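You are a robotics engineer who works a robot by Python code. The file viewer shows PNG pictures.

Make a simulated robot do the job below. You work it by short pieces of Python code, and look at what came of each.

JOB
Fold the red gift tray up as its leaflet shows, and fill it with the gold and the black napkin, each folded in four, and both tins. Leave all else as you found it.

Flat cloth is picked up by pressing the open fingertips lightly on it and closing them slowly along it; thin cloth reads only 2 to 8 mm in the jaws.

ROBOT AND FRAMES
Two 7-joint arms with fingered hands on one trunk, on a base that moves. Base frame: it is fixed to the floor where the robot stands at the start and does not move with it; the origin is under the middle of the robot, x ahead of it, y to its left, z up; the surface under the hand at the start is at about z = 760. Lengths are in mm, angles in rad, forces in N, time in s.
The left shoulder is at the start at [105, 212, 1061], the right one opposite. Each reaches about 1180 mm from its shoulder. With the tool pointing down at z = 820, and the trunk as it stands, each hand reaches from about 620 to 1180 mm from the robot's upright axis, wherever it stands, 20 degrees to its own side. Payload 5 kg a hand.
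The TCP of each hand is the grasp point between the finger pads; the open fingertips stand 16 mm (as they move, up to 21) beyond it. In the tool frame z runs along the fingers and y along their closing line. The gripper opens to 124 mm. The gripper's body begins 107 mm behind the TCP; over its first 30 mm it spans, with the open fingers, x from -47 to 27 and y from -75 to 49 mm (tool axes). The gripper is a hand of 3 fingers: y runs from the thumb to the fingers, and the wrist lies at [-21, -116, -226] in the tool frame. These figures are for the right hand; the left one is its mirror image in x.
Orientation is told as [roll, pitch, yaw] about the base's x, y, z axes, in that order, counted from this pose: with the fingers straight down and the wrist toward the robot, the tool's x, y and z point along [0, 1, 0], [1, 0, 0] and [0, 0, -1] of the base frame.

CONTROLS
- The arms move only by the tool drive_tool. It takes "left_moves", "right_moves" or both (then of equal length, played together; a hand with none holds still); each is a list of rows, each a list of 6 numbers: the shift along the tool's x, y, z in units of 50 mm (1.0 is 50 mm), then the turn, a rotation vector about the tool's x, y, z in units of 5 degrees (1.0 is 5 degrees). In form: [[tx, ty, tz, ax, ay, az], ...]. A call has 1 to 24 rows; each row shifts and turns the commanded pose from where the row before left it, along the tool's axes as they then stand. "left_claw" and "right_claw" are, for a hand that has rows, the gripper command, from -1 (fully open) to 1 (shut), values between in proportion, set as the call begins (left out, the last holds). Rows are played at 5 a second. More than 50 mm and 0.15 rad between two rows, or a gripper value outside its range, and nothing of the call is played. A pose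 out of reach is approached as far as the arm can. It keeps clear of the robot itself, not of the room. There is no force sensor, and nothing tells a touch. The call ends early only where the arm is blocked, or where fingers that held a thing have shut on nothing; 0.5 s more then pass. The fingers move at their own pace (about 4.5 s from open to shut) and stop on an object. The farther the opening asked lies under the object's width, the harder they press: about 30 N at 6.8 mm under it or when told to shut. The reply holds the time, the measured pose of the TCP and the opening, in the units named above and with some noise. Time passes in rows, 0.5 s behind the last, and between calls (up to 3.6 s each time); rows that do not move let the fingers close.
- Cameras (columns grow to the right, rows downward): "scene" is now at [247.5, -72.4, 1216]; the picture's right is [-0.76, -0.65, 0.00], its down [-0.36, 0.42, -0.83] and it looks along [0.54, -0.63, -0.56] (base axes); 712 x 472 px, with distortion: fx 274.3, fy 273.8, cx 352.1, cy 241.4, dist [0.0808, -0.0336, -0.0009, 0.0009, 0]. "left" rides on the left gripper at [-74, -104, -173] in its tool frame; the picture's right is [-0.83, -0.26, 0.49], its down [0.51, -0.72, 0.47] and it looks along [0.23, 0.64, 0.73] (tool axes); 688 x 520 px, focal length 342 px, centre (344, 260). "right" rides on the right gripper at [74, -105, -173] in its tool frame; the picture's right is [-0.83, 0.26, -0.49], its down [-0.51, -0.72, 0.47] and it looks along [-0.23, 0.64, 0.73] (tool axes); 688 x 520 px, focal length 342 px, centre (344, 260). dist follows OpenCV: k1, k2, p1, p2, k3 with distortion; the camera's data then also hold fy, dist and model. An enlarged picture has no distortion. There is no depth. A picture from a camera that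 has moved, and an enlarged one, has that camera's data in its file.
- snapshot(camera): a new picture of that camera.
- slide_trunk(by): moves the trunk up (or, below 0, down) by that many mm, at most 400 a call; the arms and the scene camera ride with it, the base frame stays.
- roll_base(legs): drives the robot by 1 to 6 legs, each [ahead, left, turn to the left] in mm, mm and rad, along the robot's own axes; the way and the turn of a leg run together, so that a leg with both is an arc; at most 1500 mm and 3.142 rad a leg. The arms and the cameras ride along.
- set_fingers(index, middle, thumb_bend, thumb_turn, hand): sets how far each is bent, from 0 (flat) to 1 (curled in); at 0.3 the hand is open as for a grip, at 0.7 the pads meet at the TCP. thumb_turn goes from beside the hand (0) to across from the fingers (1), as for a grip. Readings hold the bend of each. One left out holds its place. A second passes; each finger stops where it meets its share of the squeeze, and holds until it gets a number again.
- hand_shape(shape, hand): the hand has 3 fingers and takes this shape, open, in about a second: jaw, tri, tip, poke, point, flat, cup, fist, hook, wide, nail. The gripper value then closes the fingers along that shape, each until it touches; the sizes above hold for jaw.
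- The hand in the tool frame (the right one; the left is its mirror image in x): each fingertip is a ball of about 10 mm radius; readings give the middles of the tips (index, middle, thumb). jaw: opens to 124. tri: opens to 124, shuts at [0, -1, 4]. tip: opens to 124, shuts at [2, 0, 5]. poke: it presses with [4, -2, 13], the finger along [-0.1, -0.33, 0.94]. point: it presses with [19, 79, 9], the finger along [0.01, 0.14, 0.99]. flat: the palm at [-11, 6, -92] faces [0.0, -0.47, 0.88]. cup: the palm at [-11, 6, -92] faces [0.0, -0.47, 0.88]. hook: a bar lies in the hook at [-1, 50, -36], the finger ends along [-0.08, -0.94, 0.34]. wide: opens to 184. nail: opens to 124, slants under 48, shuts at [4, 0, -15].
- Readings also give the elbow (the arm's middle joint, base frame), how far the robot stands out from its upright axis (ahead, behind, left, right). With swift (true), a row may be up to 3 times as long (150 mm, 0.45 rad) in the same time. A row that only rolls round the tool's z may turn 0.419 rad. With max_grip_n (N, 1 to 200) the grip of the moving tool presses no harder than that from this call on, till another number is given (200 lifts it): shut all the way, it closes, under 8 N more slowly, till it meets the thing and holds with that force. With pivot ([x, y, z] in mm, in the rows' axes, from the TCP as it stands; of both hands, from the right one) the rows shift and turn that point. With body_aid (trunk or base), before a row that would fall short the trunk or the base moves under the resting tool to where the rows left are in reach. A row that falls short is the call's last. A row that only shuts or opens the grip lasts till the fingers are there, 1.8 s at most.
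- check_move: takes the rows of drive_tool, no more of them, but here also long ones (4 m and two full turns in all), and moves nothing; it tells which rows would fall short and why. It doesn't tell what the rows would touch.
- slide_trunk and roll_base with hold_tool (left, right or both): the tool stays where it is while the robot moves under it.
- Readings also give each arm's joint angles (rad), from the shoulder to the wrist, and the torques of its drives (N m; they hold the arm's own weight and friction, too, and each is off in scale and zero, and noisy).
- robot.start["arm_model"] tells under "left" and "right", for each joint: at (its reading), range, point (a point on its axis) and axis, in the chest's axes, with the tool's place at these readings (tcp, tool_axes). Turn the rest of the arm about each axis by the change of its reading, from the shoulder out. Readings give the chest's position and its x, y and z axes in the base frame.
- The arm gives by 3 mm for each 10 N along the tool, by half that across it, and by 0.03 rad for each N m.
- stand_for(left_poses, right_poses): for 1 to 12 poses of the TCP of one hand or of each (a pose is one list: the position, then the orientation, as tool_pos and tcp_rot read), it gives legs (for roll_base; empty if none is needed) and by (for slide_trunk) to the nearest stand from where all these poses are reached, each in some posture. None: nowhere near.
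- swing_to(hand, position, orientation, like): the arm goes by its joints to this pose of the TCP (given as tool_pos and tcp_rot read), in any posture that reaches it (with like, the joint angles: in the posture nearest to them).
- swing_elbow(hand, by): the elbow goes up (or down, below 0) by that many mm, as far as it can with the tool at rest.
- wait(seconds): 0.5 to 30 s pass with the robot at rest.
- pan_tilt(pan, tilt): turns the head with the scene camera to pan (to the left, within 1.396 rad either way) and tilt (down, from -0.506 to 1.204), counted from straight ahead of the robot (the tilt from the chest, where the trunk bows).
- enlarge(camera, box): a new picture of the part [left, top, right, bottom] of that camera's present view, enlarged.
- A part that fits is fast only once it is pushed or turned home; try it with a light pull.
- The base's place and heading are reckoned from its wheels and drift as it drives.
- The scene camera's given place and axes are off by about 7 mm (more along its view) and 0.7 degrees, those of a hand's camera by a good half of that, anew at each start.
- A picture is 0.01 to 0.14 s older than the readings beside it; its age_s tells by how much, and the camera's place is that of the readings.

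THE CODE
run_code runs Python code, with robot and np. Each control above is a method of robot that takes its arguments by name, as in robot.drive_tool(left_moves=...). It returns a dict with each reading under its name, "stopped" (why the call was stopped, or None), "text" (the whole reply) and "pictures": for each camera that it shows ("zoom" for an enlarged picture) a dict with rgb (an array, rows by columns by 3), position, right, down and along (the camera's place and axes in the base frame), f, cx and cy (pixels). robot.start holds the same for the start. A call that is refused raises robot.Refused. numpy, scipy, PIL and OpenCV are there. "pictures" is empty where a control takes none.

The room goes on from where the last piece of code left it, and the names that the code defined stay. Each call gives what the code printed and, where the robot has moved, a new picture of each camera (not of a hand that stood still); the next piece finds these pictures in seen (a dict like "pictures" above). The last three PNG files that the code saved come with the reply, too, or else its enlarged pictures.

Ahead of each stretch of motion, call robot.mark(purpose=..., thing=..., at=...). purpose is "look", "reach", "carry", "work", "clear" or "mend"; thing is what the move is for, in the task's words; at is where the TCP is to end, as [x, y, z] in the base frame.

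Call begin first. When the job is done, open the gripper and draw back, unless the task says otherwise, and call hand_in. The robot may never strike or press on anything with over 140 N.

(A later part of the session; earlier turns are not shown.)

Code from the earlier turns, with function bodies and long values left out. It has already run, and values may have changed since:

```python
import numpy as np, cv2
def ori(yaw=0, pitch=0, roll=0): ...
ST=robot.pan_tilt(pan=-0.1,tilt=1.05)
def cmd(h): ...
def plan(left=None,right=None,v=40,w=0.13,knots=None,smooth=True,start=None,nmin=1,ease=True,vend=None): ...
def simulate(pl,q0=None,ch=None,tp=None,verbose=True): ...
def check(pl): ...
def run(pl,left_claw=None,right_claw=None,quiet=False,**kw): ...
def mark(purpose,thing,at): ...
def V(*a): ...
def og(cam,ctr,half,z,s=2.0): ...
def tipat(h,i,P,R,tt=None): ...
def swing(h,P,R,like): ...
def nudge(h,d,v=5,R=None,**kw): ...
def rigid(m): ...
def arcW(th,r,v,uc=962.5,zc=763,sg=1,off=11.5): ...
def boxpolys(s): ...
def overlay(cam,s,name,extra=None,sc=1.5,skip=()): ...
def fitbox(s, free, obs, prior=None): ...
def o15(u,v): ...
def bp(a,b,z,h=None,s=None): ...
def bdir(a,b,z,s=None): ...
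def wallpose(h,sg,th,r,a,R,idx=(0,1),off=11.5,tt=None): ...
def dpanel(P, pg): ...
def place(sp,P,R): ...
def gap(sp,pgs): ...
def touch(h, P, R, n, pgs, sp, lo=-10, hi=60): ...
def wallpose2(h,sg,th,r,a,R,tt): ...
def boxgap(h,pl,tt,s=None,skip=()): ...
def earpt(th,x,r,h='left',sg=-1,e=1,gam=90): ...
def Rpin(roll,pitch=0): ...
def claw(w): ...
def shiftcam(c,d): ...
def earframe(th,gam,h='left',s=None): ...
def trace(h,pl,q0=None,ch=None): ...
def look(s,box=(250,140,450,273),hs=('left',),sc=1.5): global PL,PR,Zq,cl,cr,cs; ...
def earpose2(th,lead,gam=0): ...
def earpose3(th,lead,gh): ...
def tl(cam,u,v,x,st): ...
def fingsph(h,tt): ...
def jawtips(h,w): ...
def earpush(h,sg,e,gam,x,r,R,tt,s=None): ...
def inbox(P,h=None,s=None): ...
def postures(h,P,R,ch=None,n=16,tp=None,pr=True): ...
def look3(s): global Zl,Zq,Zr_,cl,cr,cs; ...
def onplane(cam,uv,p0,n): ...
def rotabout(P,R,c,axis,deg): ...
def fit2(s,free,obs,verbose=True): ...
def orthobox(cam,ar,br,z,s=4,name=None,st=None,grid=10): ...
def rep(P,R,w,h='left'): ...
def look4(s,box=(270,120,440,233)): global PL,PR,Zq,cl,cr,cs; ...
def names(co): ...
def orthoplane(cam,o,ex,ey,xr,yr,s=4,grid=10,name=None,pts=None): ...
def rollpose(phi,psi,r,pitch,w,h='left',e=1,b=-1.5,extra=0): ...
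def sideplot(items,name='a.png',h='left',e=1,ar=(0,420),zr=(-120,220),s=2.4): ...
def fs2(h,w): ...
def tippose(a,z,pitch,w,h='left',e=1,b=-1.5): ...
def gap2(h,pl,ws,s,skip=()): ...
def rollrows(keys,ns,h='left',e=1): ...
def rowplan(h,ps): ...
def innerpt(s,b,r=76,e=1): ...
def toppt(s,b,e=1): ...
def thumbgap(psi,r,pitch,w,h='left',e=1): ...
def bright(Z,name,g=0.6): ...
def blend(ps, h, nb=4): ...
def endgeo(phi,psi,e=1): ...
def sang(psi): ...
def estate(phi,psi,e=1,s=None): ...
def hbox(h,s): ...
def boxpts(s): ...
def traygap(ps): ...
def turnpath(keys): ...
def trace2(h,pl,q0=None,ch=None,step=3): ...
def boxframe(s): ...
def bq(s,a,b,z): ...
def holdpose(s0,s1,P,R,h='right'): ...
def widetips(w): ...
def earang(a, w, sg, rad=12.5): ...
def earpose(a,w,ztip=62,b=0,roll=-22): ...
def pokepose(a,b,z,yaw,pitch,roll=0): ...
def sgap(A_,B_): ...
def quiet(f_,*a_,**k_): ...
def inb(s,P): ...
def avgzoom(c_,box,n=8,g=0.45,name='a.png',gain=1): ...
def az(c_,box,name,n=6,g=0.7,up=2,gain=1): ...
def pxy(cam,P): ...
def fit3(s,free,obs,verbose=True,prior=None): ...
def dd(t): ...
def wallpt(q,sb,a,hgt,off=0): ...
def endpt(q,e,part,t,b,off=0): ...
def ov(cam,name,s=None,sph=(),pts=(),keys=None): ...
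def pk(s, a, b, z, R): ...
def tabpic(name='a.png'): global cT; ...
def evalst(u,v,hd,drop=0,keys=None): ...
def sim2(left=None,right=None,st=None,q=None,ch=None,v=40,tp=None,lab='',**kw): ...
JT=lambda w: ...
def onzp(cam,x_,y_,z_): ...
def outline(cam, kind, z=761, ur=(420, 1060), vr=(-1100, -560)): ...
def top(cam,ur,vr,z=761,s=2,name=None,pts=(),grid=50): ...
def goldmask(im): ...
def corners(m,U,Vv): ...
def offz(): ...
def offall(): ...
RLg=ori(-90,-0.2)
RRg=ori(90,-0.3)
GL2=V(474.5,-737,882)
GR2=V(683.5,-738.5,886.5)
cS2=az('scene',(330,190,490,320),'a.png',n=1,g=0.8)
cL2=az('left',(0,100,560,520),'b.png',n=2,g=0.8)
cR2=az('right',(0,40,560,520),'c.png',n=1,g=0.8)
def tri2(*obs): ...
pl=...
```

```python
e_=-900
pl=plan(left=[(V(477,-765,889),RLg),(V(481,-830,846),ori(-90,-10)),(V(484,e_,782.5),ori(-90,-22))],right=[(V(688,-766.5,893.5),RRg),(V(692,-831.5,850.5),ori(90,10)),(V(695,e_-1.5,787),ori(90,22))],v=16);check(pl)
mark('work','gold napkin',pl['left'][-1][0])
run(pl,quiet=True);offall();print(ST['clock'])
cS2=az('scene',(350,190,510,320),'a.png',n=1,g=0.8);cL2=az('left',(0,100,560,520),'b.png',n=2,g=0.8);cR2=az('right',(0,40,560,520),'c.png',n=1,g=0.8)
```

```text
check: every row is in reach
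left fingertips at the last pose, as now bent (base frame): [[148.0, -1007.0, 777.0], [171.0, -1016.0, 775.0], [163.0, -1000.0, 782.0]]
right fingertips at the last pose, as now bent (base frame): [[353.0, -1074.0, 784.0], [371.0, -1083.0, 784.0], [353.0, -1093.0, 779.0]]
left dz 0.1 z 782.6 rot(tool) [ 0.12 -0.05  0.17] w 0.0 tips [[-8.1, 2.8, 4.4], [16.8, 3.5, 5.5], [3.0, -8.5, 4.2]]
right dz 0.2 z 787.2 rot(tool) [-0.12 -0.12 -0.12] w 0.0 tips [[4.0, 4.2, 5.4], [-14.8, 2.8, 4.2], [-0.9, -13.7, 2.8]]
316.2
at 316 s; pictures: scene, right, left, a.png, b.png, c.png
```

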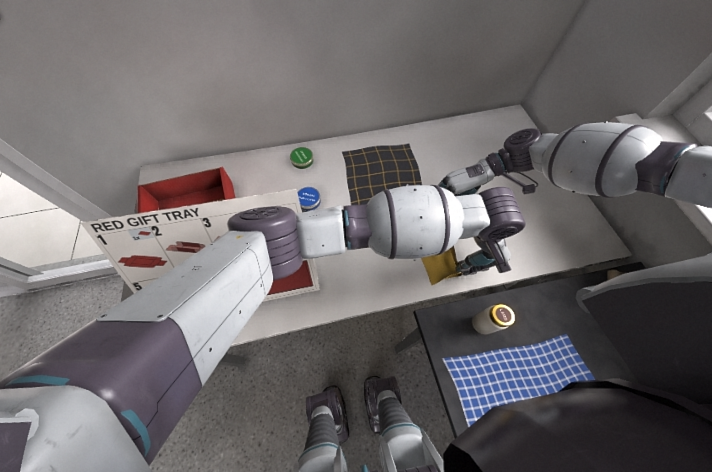

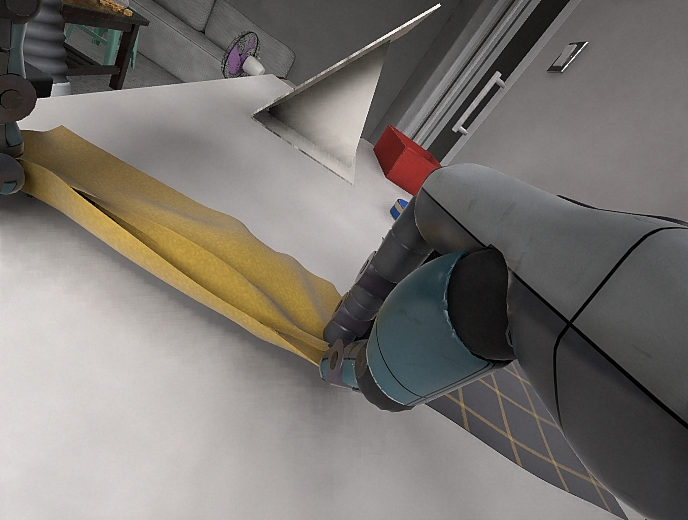

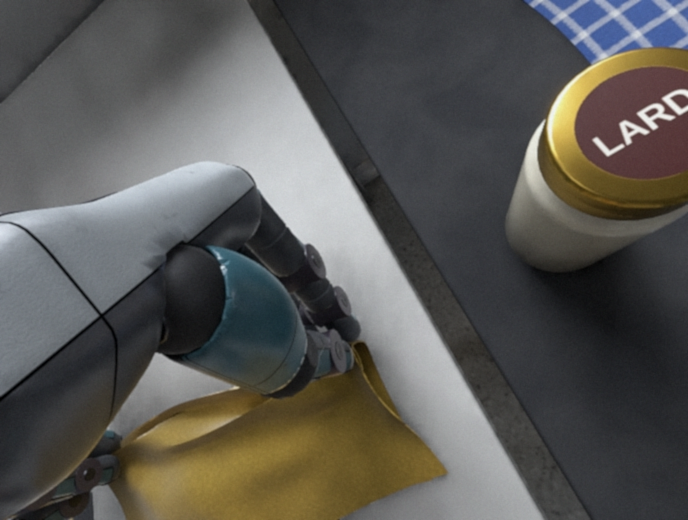

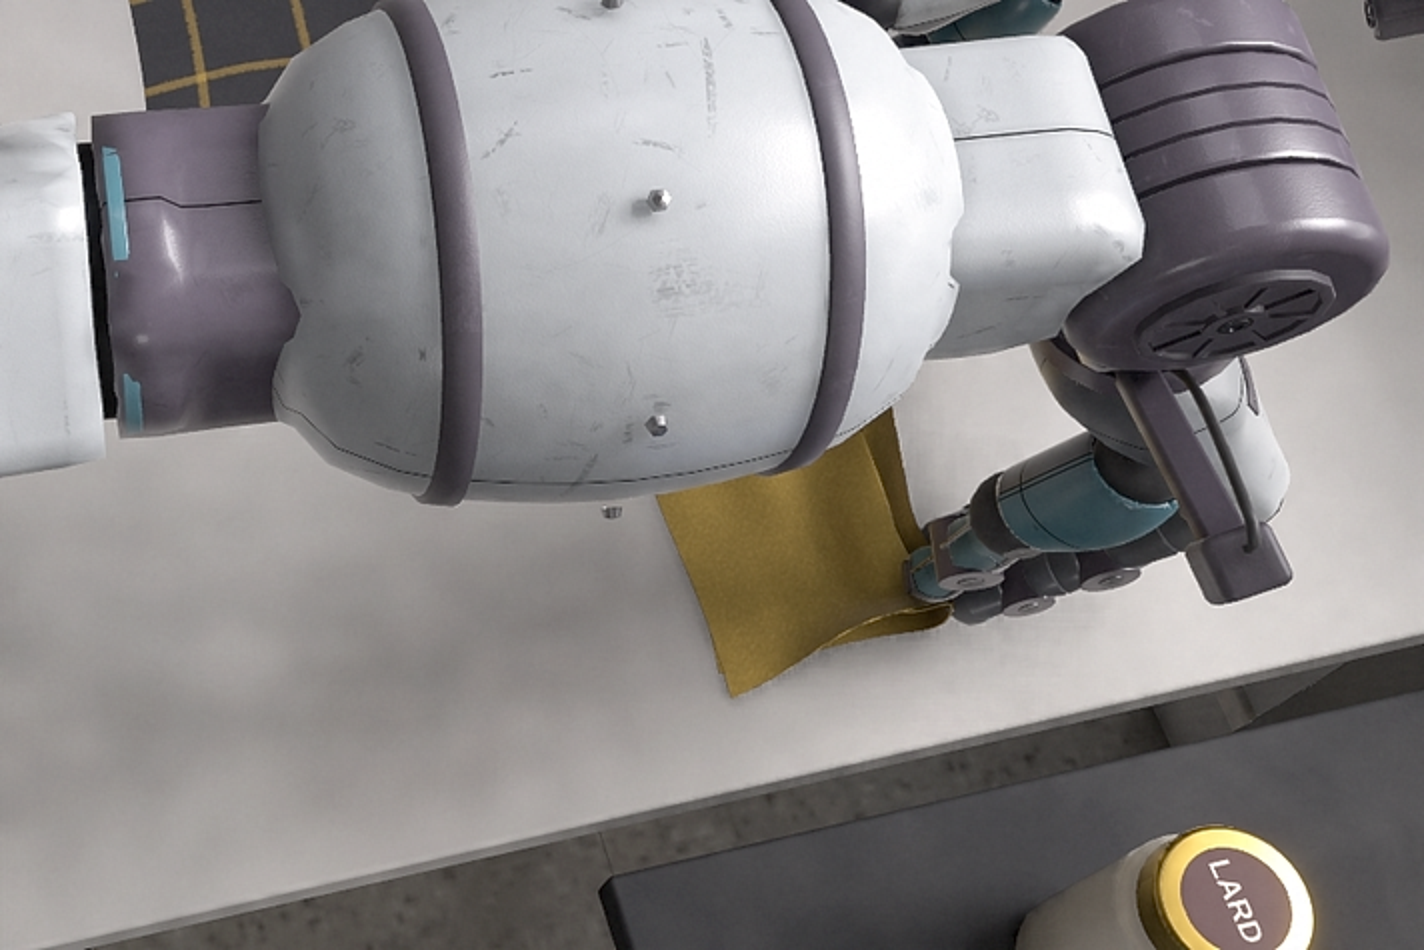

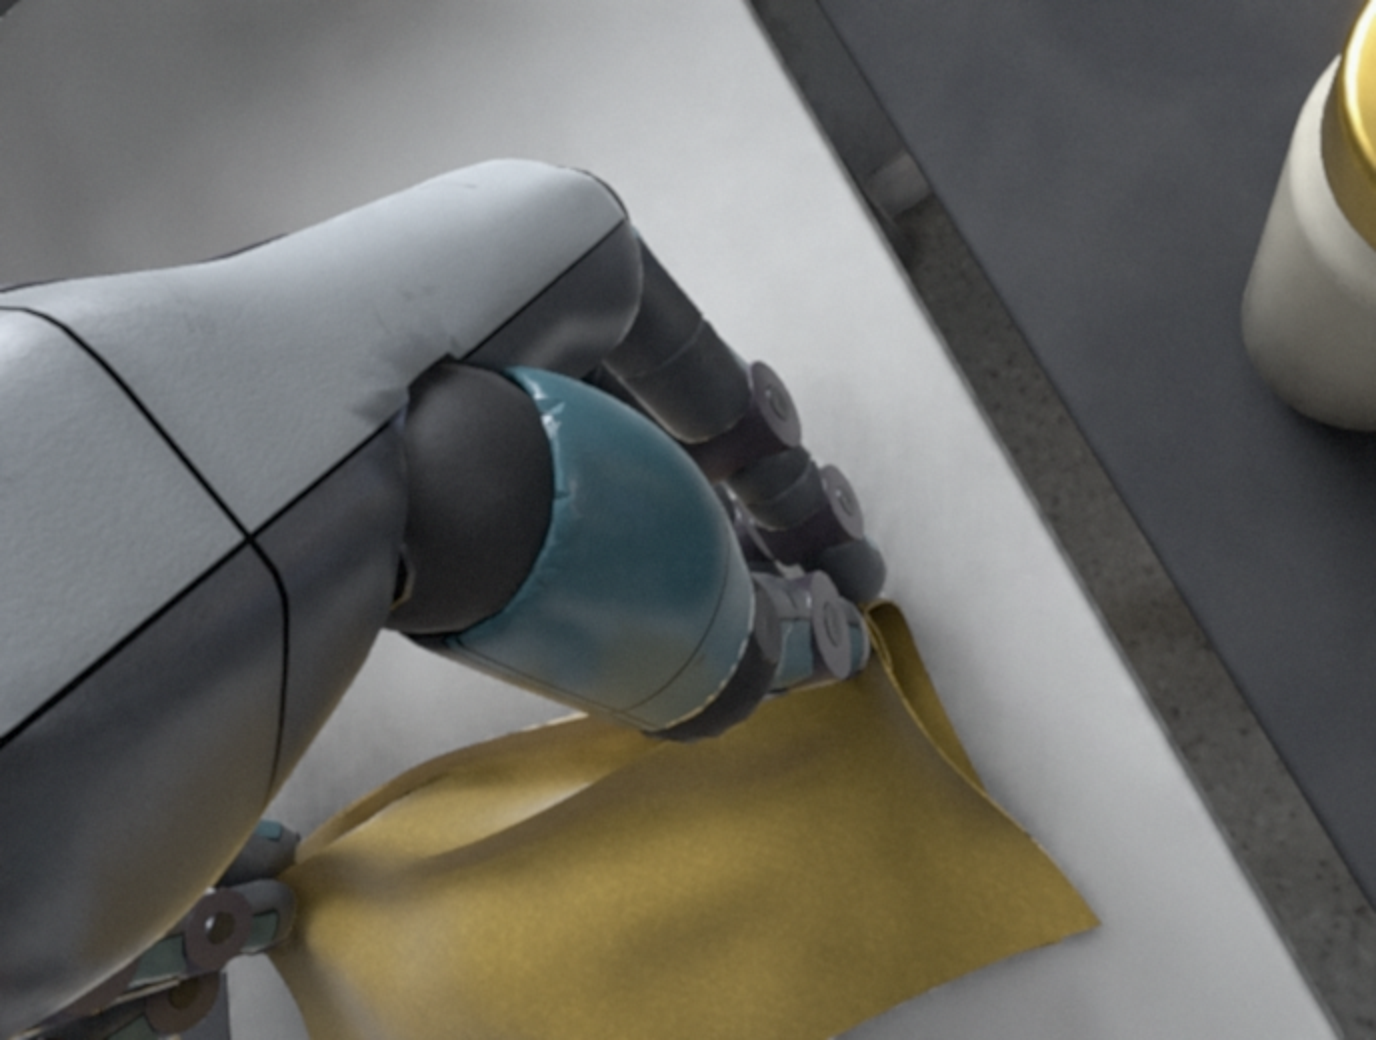

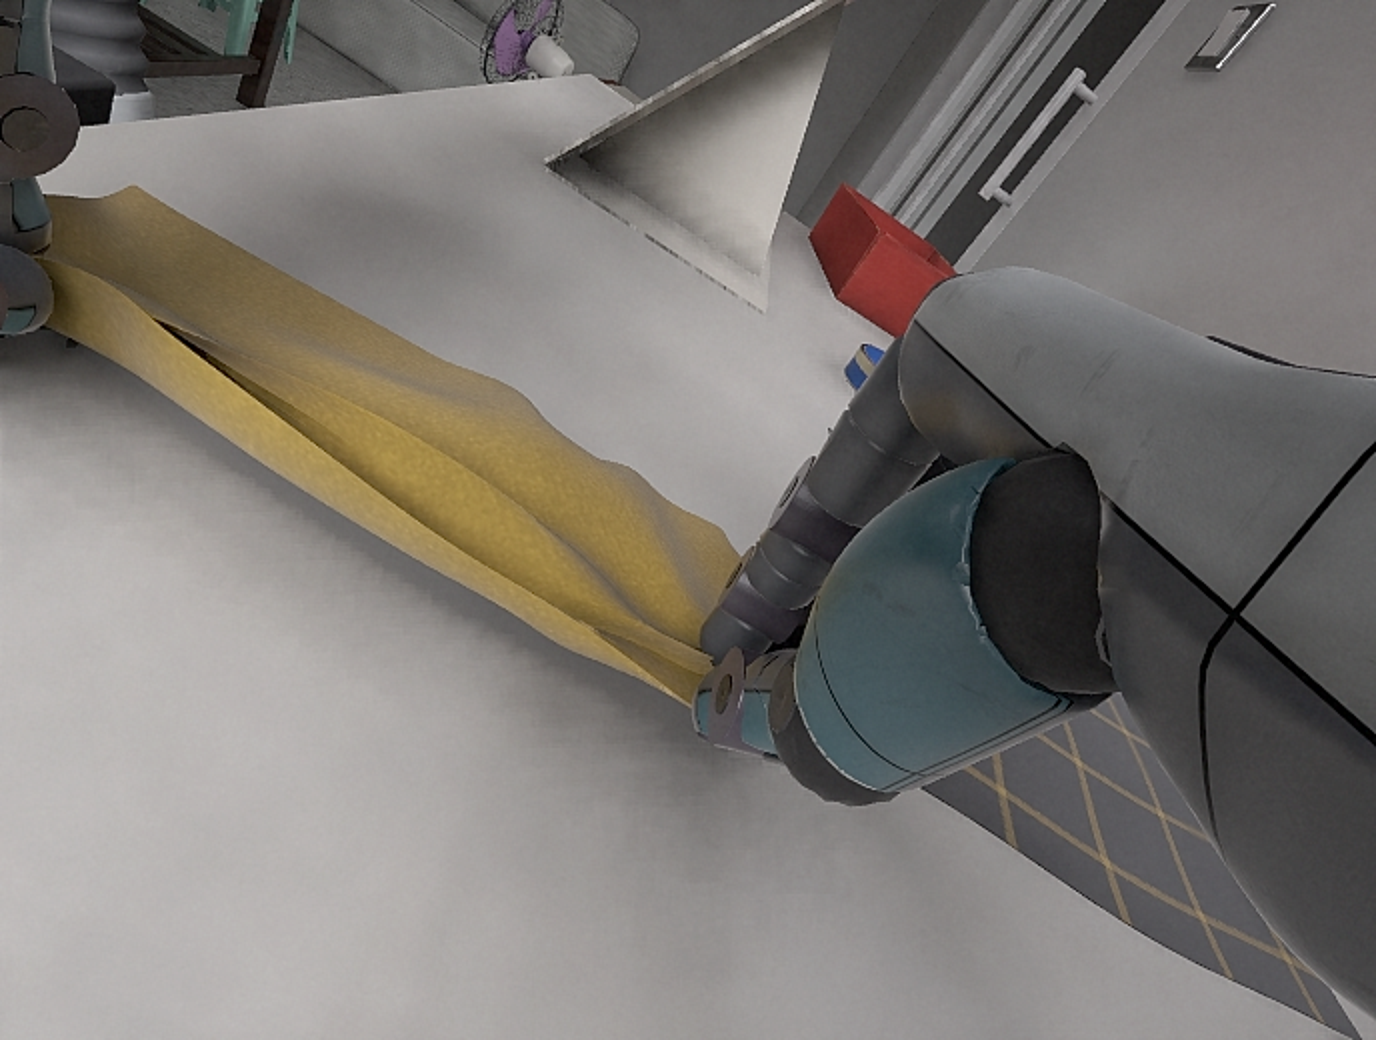

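```python
L_=[];R_=[]
for t in np.arange(1,8)/7:
    L_.append((V(484,-900-20*t,782.5+3*t),ori(-90,-22+14*t)));R_.append((V(695,-901.5-20*t,787+3*t),ori(90,22-14*t)))
for dz,dv in ((8,5),(24,9),(45,10),(62,10)):
    L_.append((V(484,-920-dv,785.5+dz),ori(-90,-6)));R_.append((V(695,-921.5-dv,790+dz),ori(90,6)))
pl={'left':[cmd('left')]+L_,'right':[cmd('right')]+R_};simulate(pl,tp=JT(40))
mark('clear','gold napkin',L_[-1][0])
run(pl,left_claw=claw(64),right_claw=claw(60),quiet=True);offall();print(ST['clock'])
cS2=az('scene',(350,190,510,320),'a.png',n=1,g=0.8);cL2=az('left',(0,100,560,520),'b.png',n=2,g=0.8);cR2=az('right',(0,40,560,520),'c.png',n=1,g=0.8)
```

```text
sim left 11 rows {'leaf': 53, 'table': -4, 'wall': 493, 'err': 0, 'dq': 0} q [ 1.02 -0.08 -1.55  1.67  0.78 -1.16  0.14] elbow [ 537. -398. 1052.]
sim right 11 rows {'leaf': 362, 'table': 2, 'wall': 322, 'err': 0, 'dq': 0} q [ 1.24  1.23 -1.57  1.58  2.25 -0.98 -1.65] elbow [  341. -1184.  1271.]
between arms 113
left dz -0.7 z 846.8 rot(tool) [ 0.13  0.15 -0.22] w 64.0 tips [[-8.6, 41.9, 4.3], [15.0, 42.2, 5.6], [-0.3, -43.6, 4.6]]
right dz -0.1 z 851.9 rot(tool) [-0.19 -0.11 -0.02] w 59.6 tips [[8.3, 40.3, 4.8], [-15.9, 40.1, 6.1], [0.6, -40.8, 4.1]]
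319.5
at 320 s; pictures: scene, right, left, a.png, b.png, c.png
```

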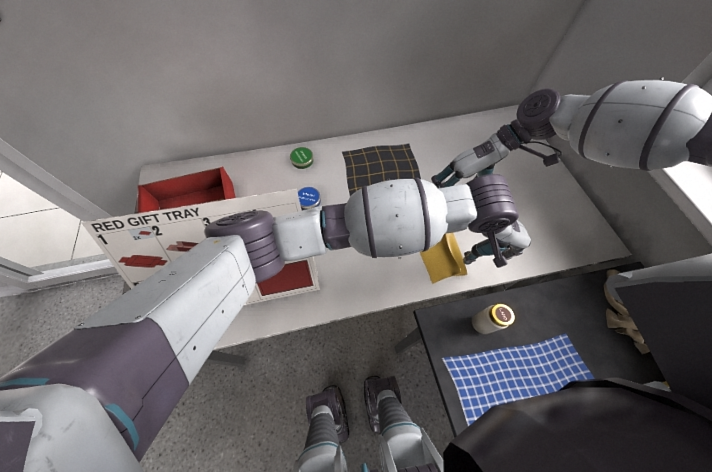

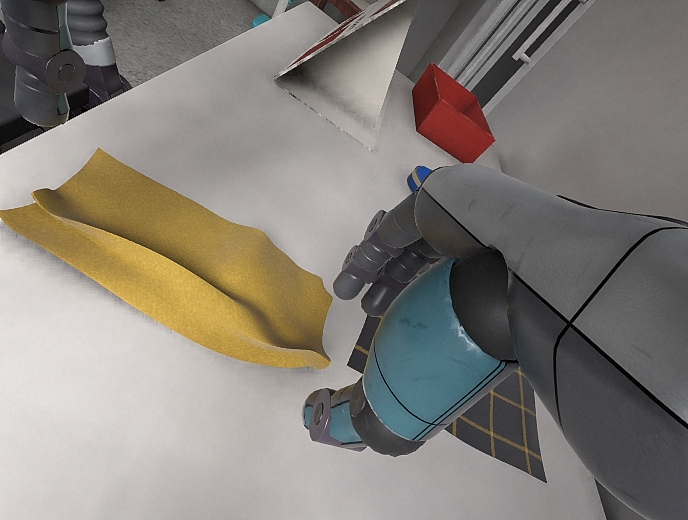

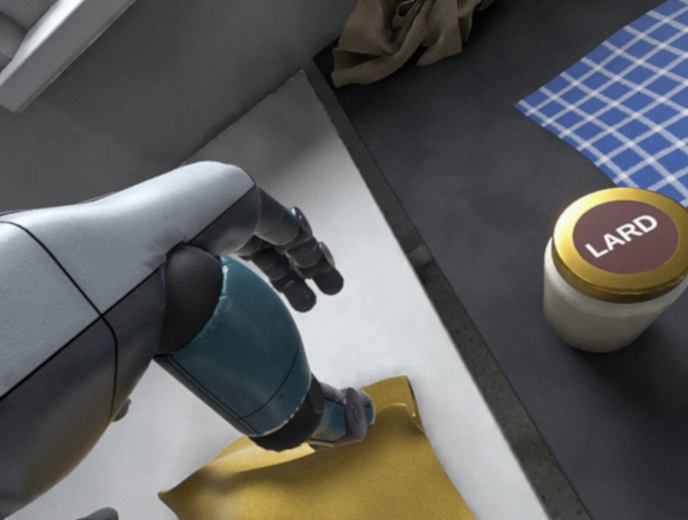

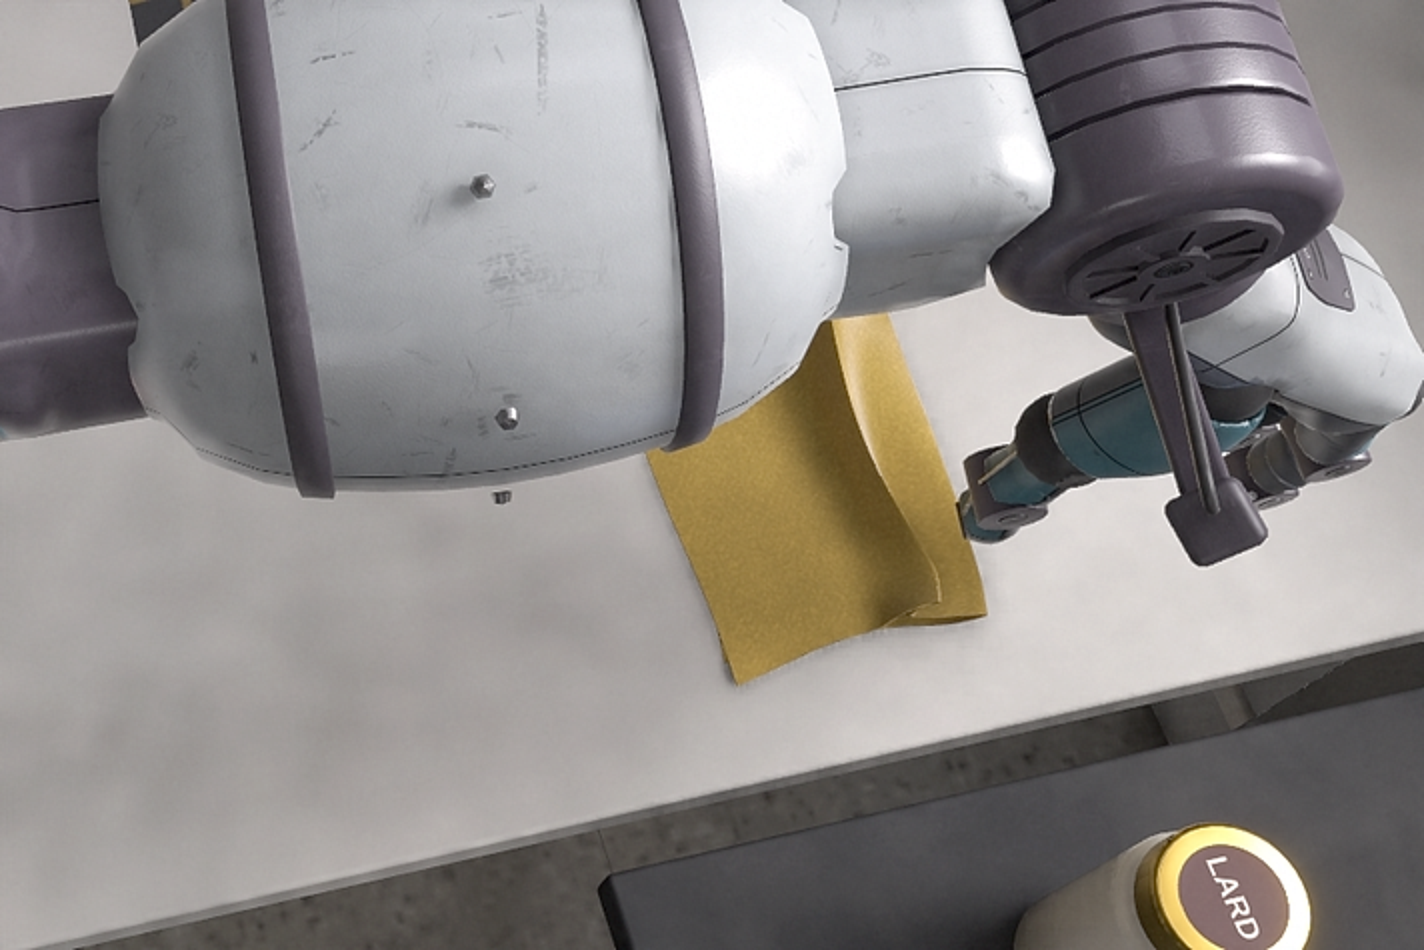

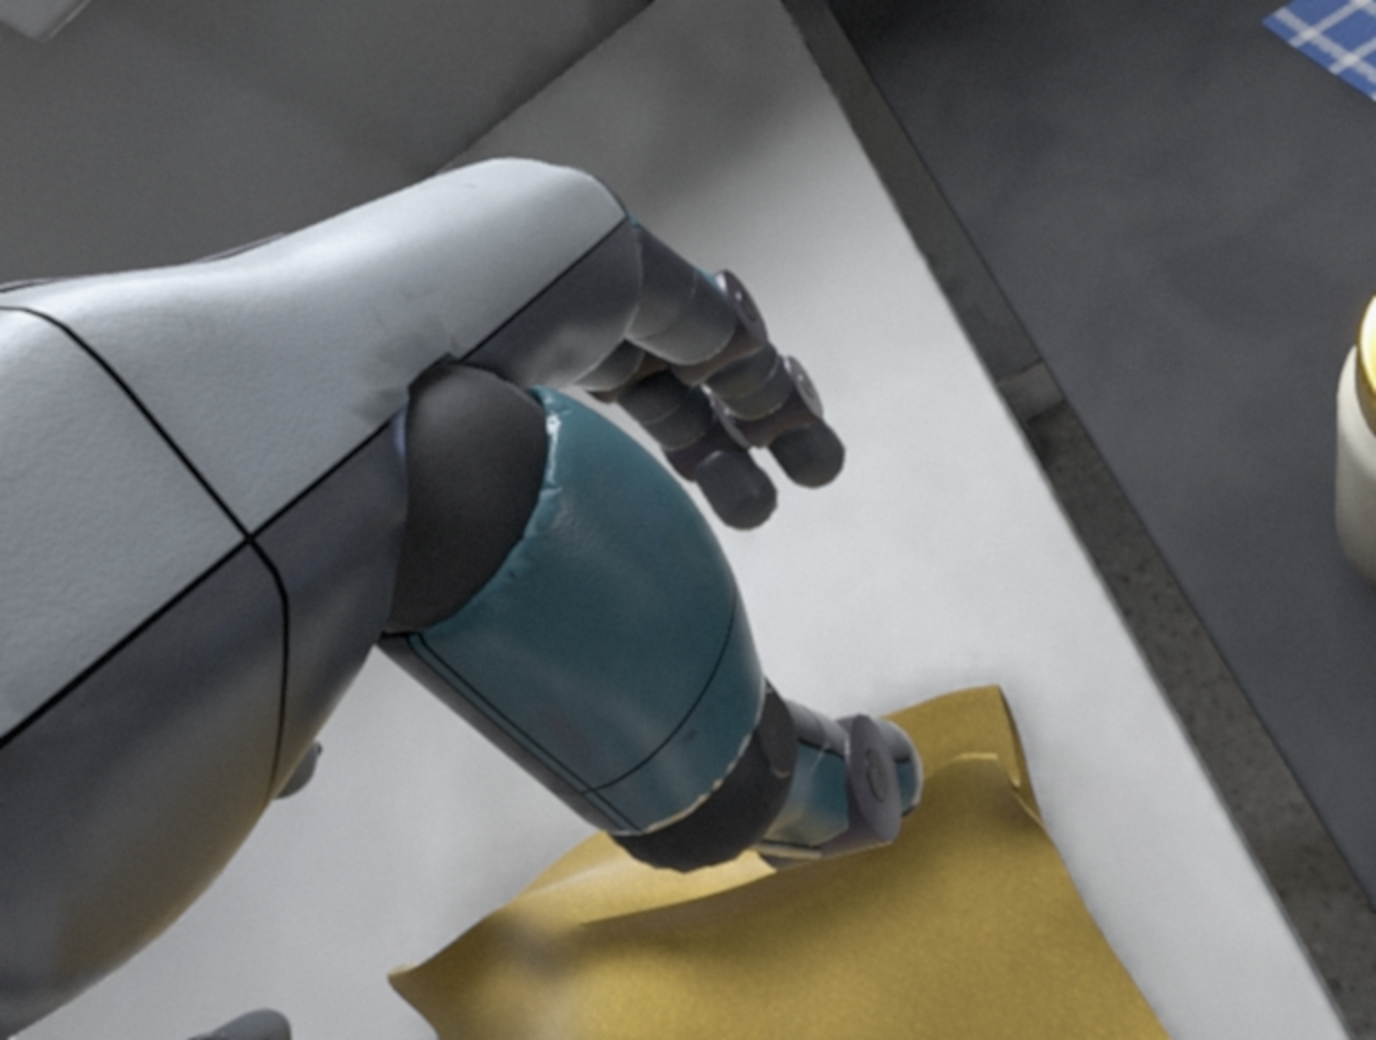

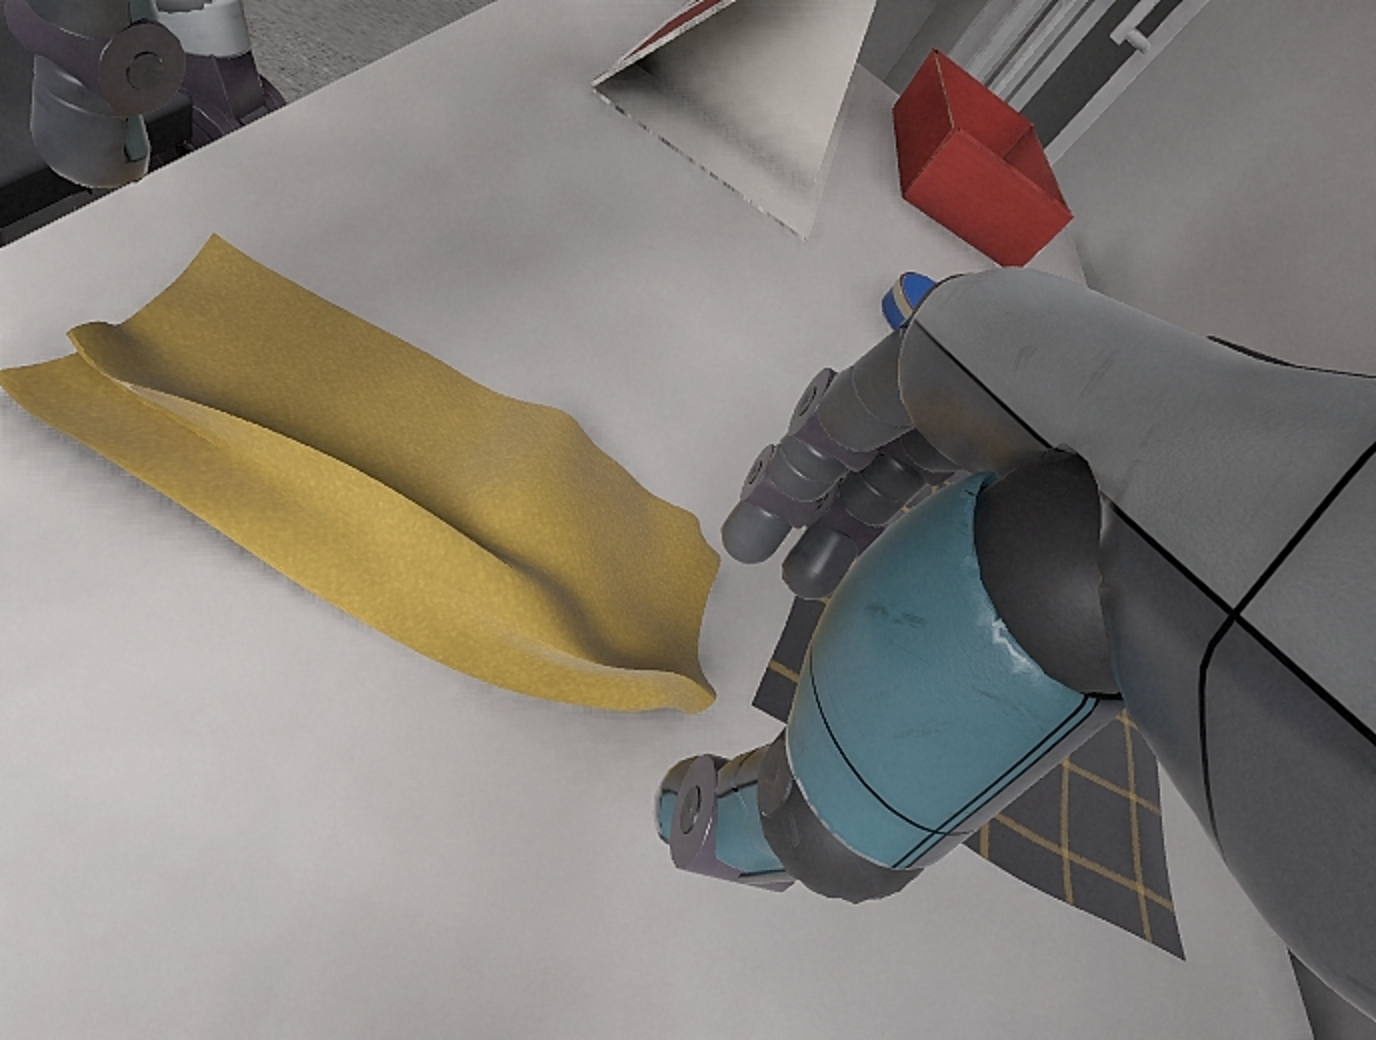

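```python
cR3=az('right',(0,130,360,402),'c.png',n=2,g=1)
im,U,Vv=top(cR3,(430,760),(-960,-740),name='a.png',s=3,z=763);print(corners(goldmask(im),U,Vv))
im,U,Vv=top(cS2,(430,760),(-960,-740),name='b.png',s=3,z=763)
print('pleat near end',tri2((cS2,(940,601)),(cR2,(68,333))),'crease near',tri2((cS2,(987,615)),(cR2,(2,375))),'corner',tri2((cS2,(738,686)),(cR2,(215,234))))
print('far crease end',tri2((cL2,(390,975)),(cR2,(716,700))))
```

```text
({'nl': (467.7, -822.3), 'nr': (473.0, -920.3), 'fr': (722.7, -909.0), 'fl': (709.3, -836.3)}, (593.3, -876.1), 244.6)
pleat near end (array([ 475. , -898.1,  770.9]), [0.2, 0.2]) crease near (array([ 468.9, -917.1,  762.2]), [1.2, 1.2]) corner (array([ 463.4, -815.1,  755.5]), [0.1, 0.1])
far crease end (array([ 719.1, -913.7,  784.7]), [3.3, 3.3])
at 320 s; pictures: c.png, a.png, b.png
```

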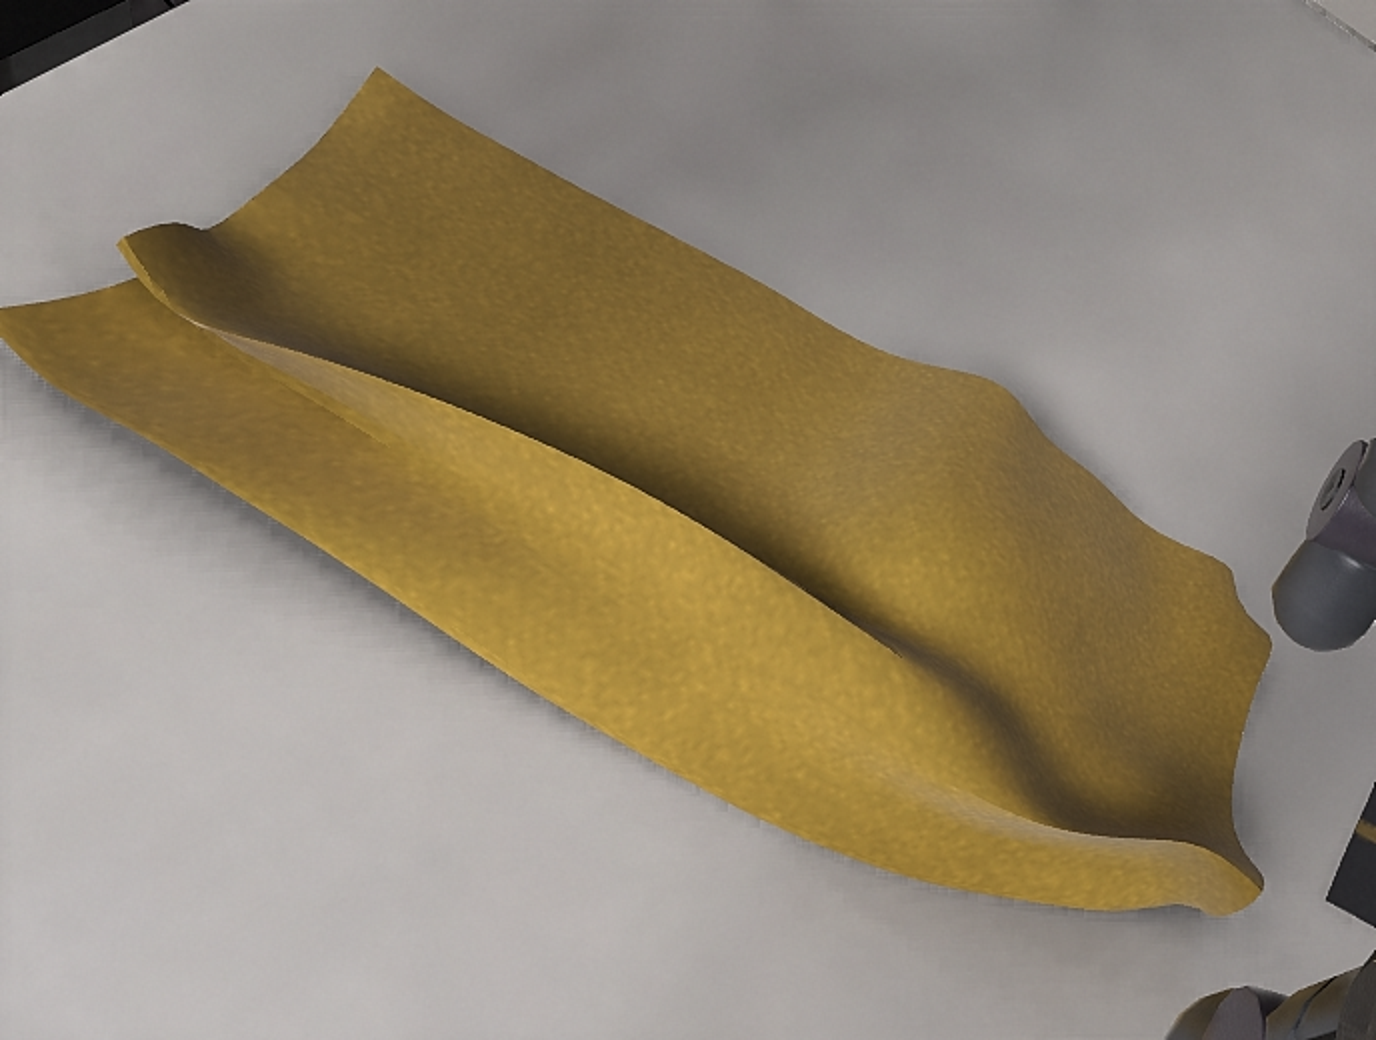

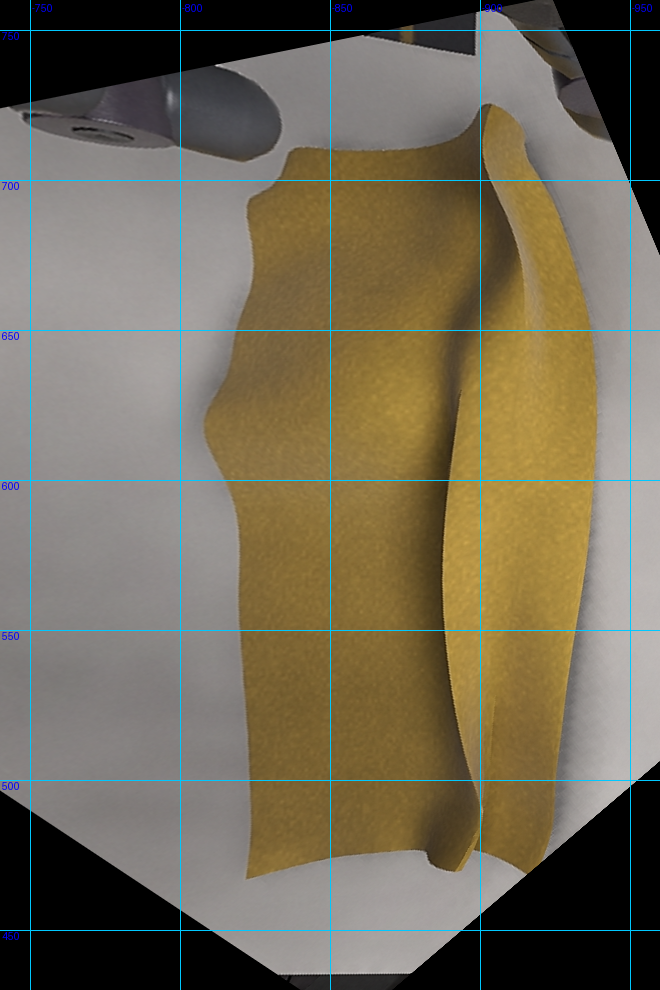

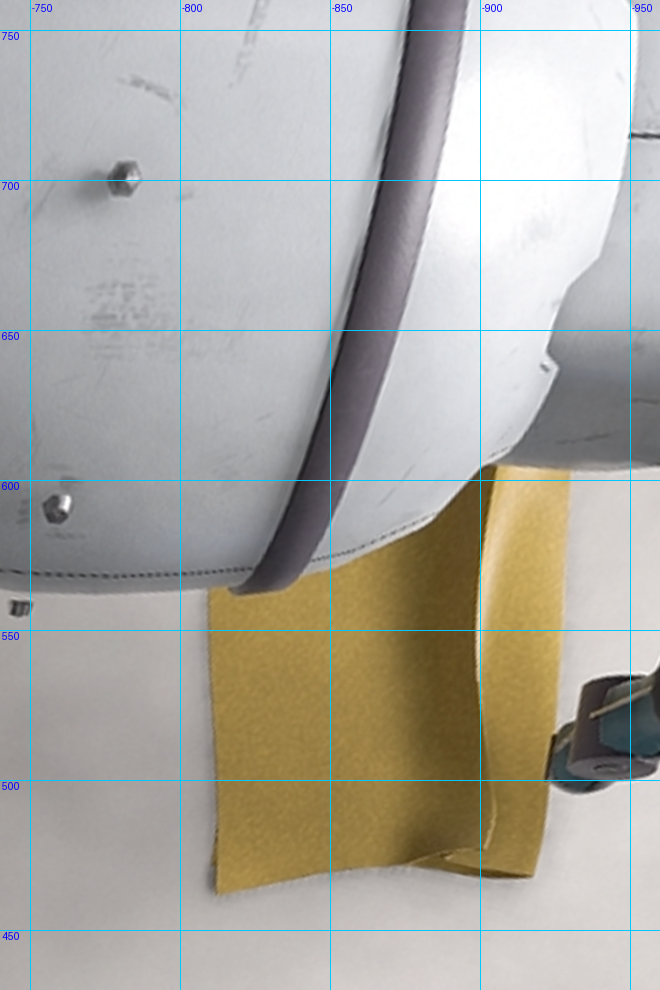

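```python
ML=V(492,-849,771.8);MR=V(683,-856,776.2)
RLg=ori(-90,-0.2);RRg=ori(90,-0.3)
pl=plan(left=[(ML+V(0,-12,50),RLg),(ML+V(0,0,14),RLg),(ML,RLg)],right=[(MR+V(0,-12,50),RRg),(MR+V(0,0,14),RRg),(MR,RRg)],v=14);simulate(pl,tp=JT(38))
mark('mend','gold napkin',ML)
run(pl,left_claw=claw(38),right_claw=claw(38),quiet=True);offall();print(ST['clock'])
cS2=az('scene',(350,190,510,320),'a.png',n=1,g=0.8);cL2=az('left',(200,180,520,500),'b.png',n=2,g=0.8);cR2=az('right',(0,40,560,520),'c.png',n=1,g=0.8)
```

```text
sim left 11 rows {'leaf': 50, 'table': -4, 'wall': 495, 'err': 0, 'dq': 0} q [ 0.92  0.14 -1.58  1.75  0.71 -0.95  0.05] elbow [ 507. -291. 1014.]
sim right 11 rows {'leaf': 302, 'table': 0, 'wall': 323, 'err': 0, 'dq': 0} q [ 1.2   1.11 -1.64  1.64  2.01 -0.79 -1.44] elbow [  379. -1159.  1237.]
between arms 107
left dz 1.6 z 773.4 rot(tool) [-0.09 -0.23 -0.11] w 37.6 tips [[-8.1, 28.1, 5.0], [15.5, 27.5, 5.3], [0.3, -29.9, 3.4]]
right dz 1.8 z 778.0 rot(tool) [-0.13  0.    0.1 ] w 37.4 tips [[7.7, 27.9, 4.8], [-15.1, 27.2, 5.4], [0.3, -30.2, 3.7]]
322.2
at 322 s; pictures: scene, right, left, a.png, b.png, c.png
```

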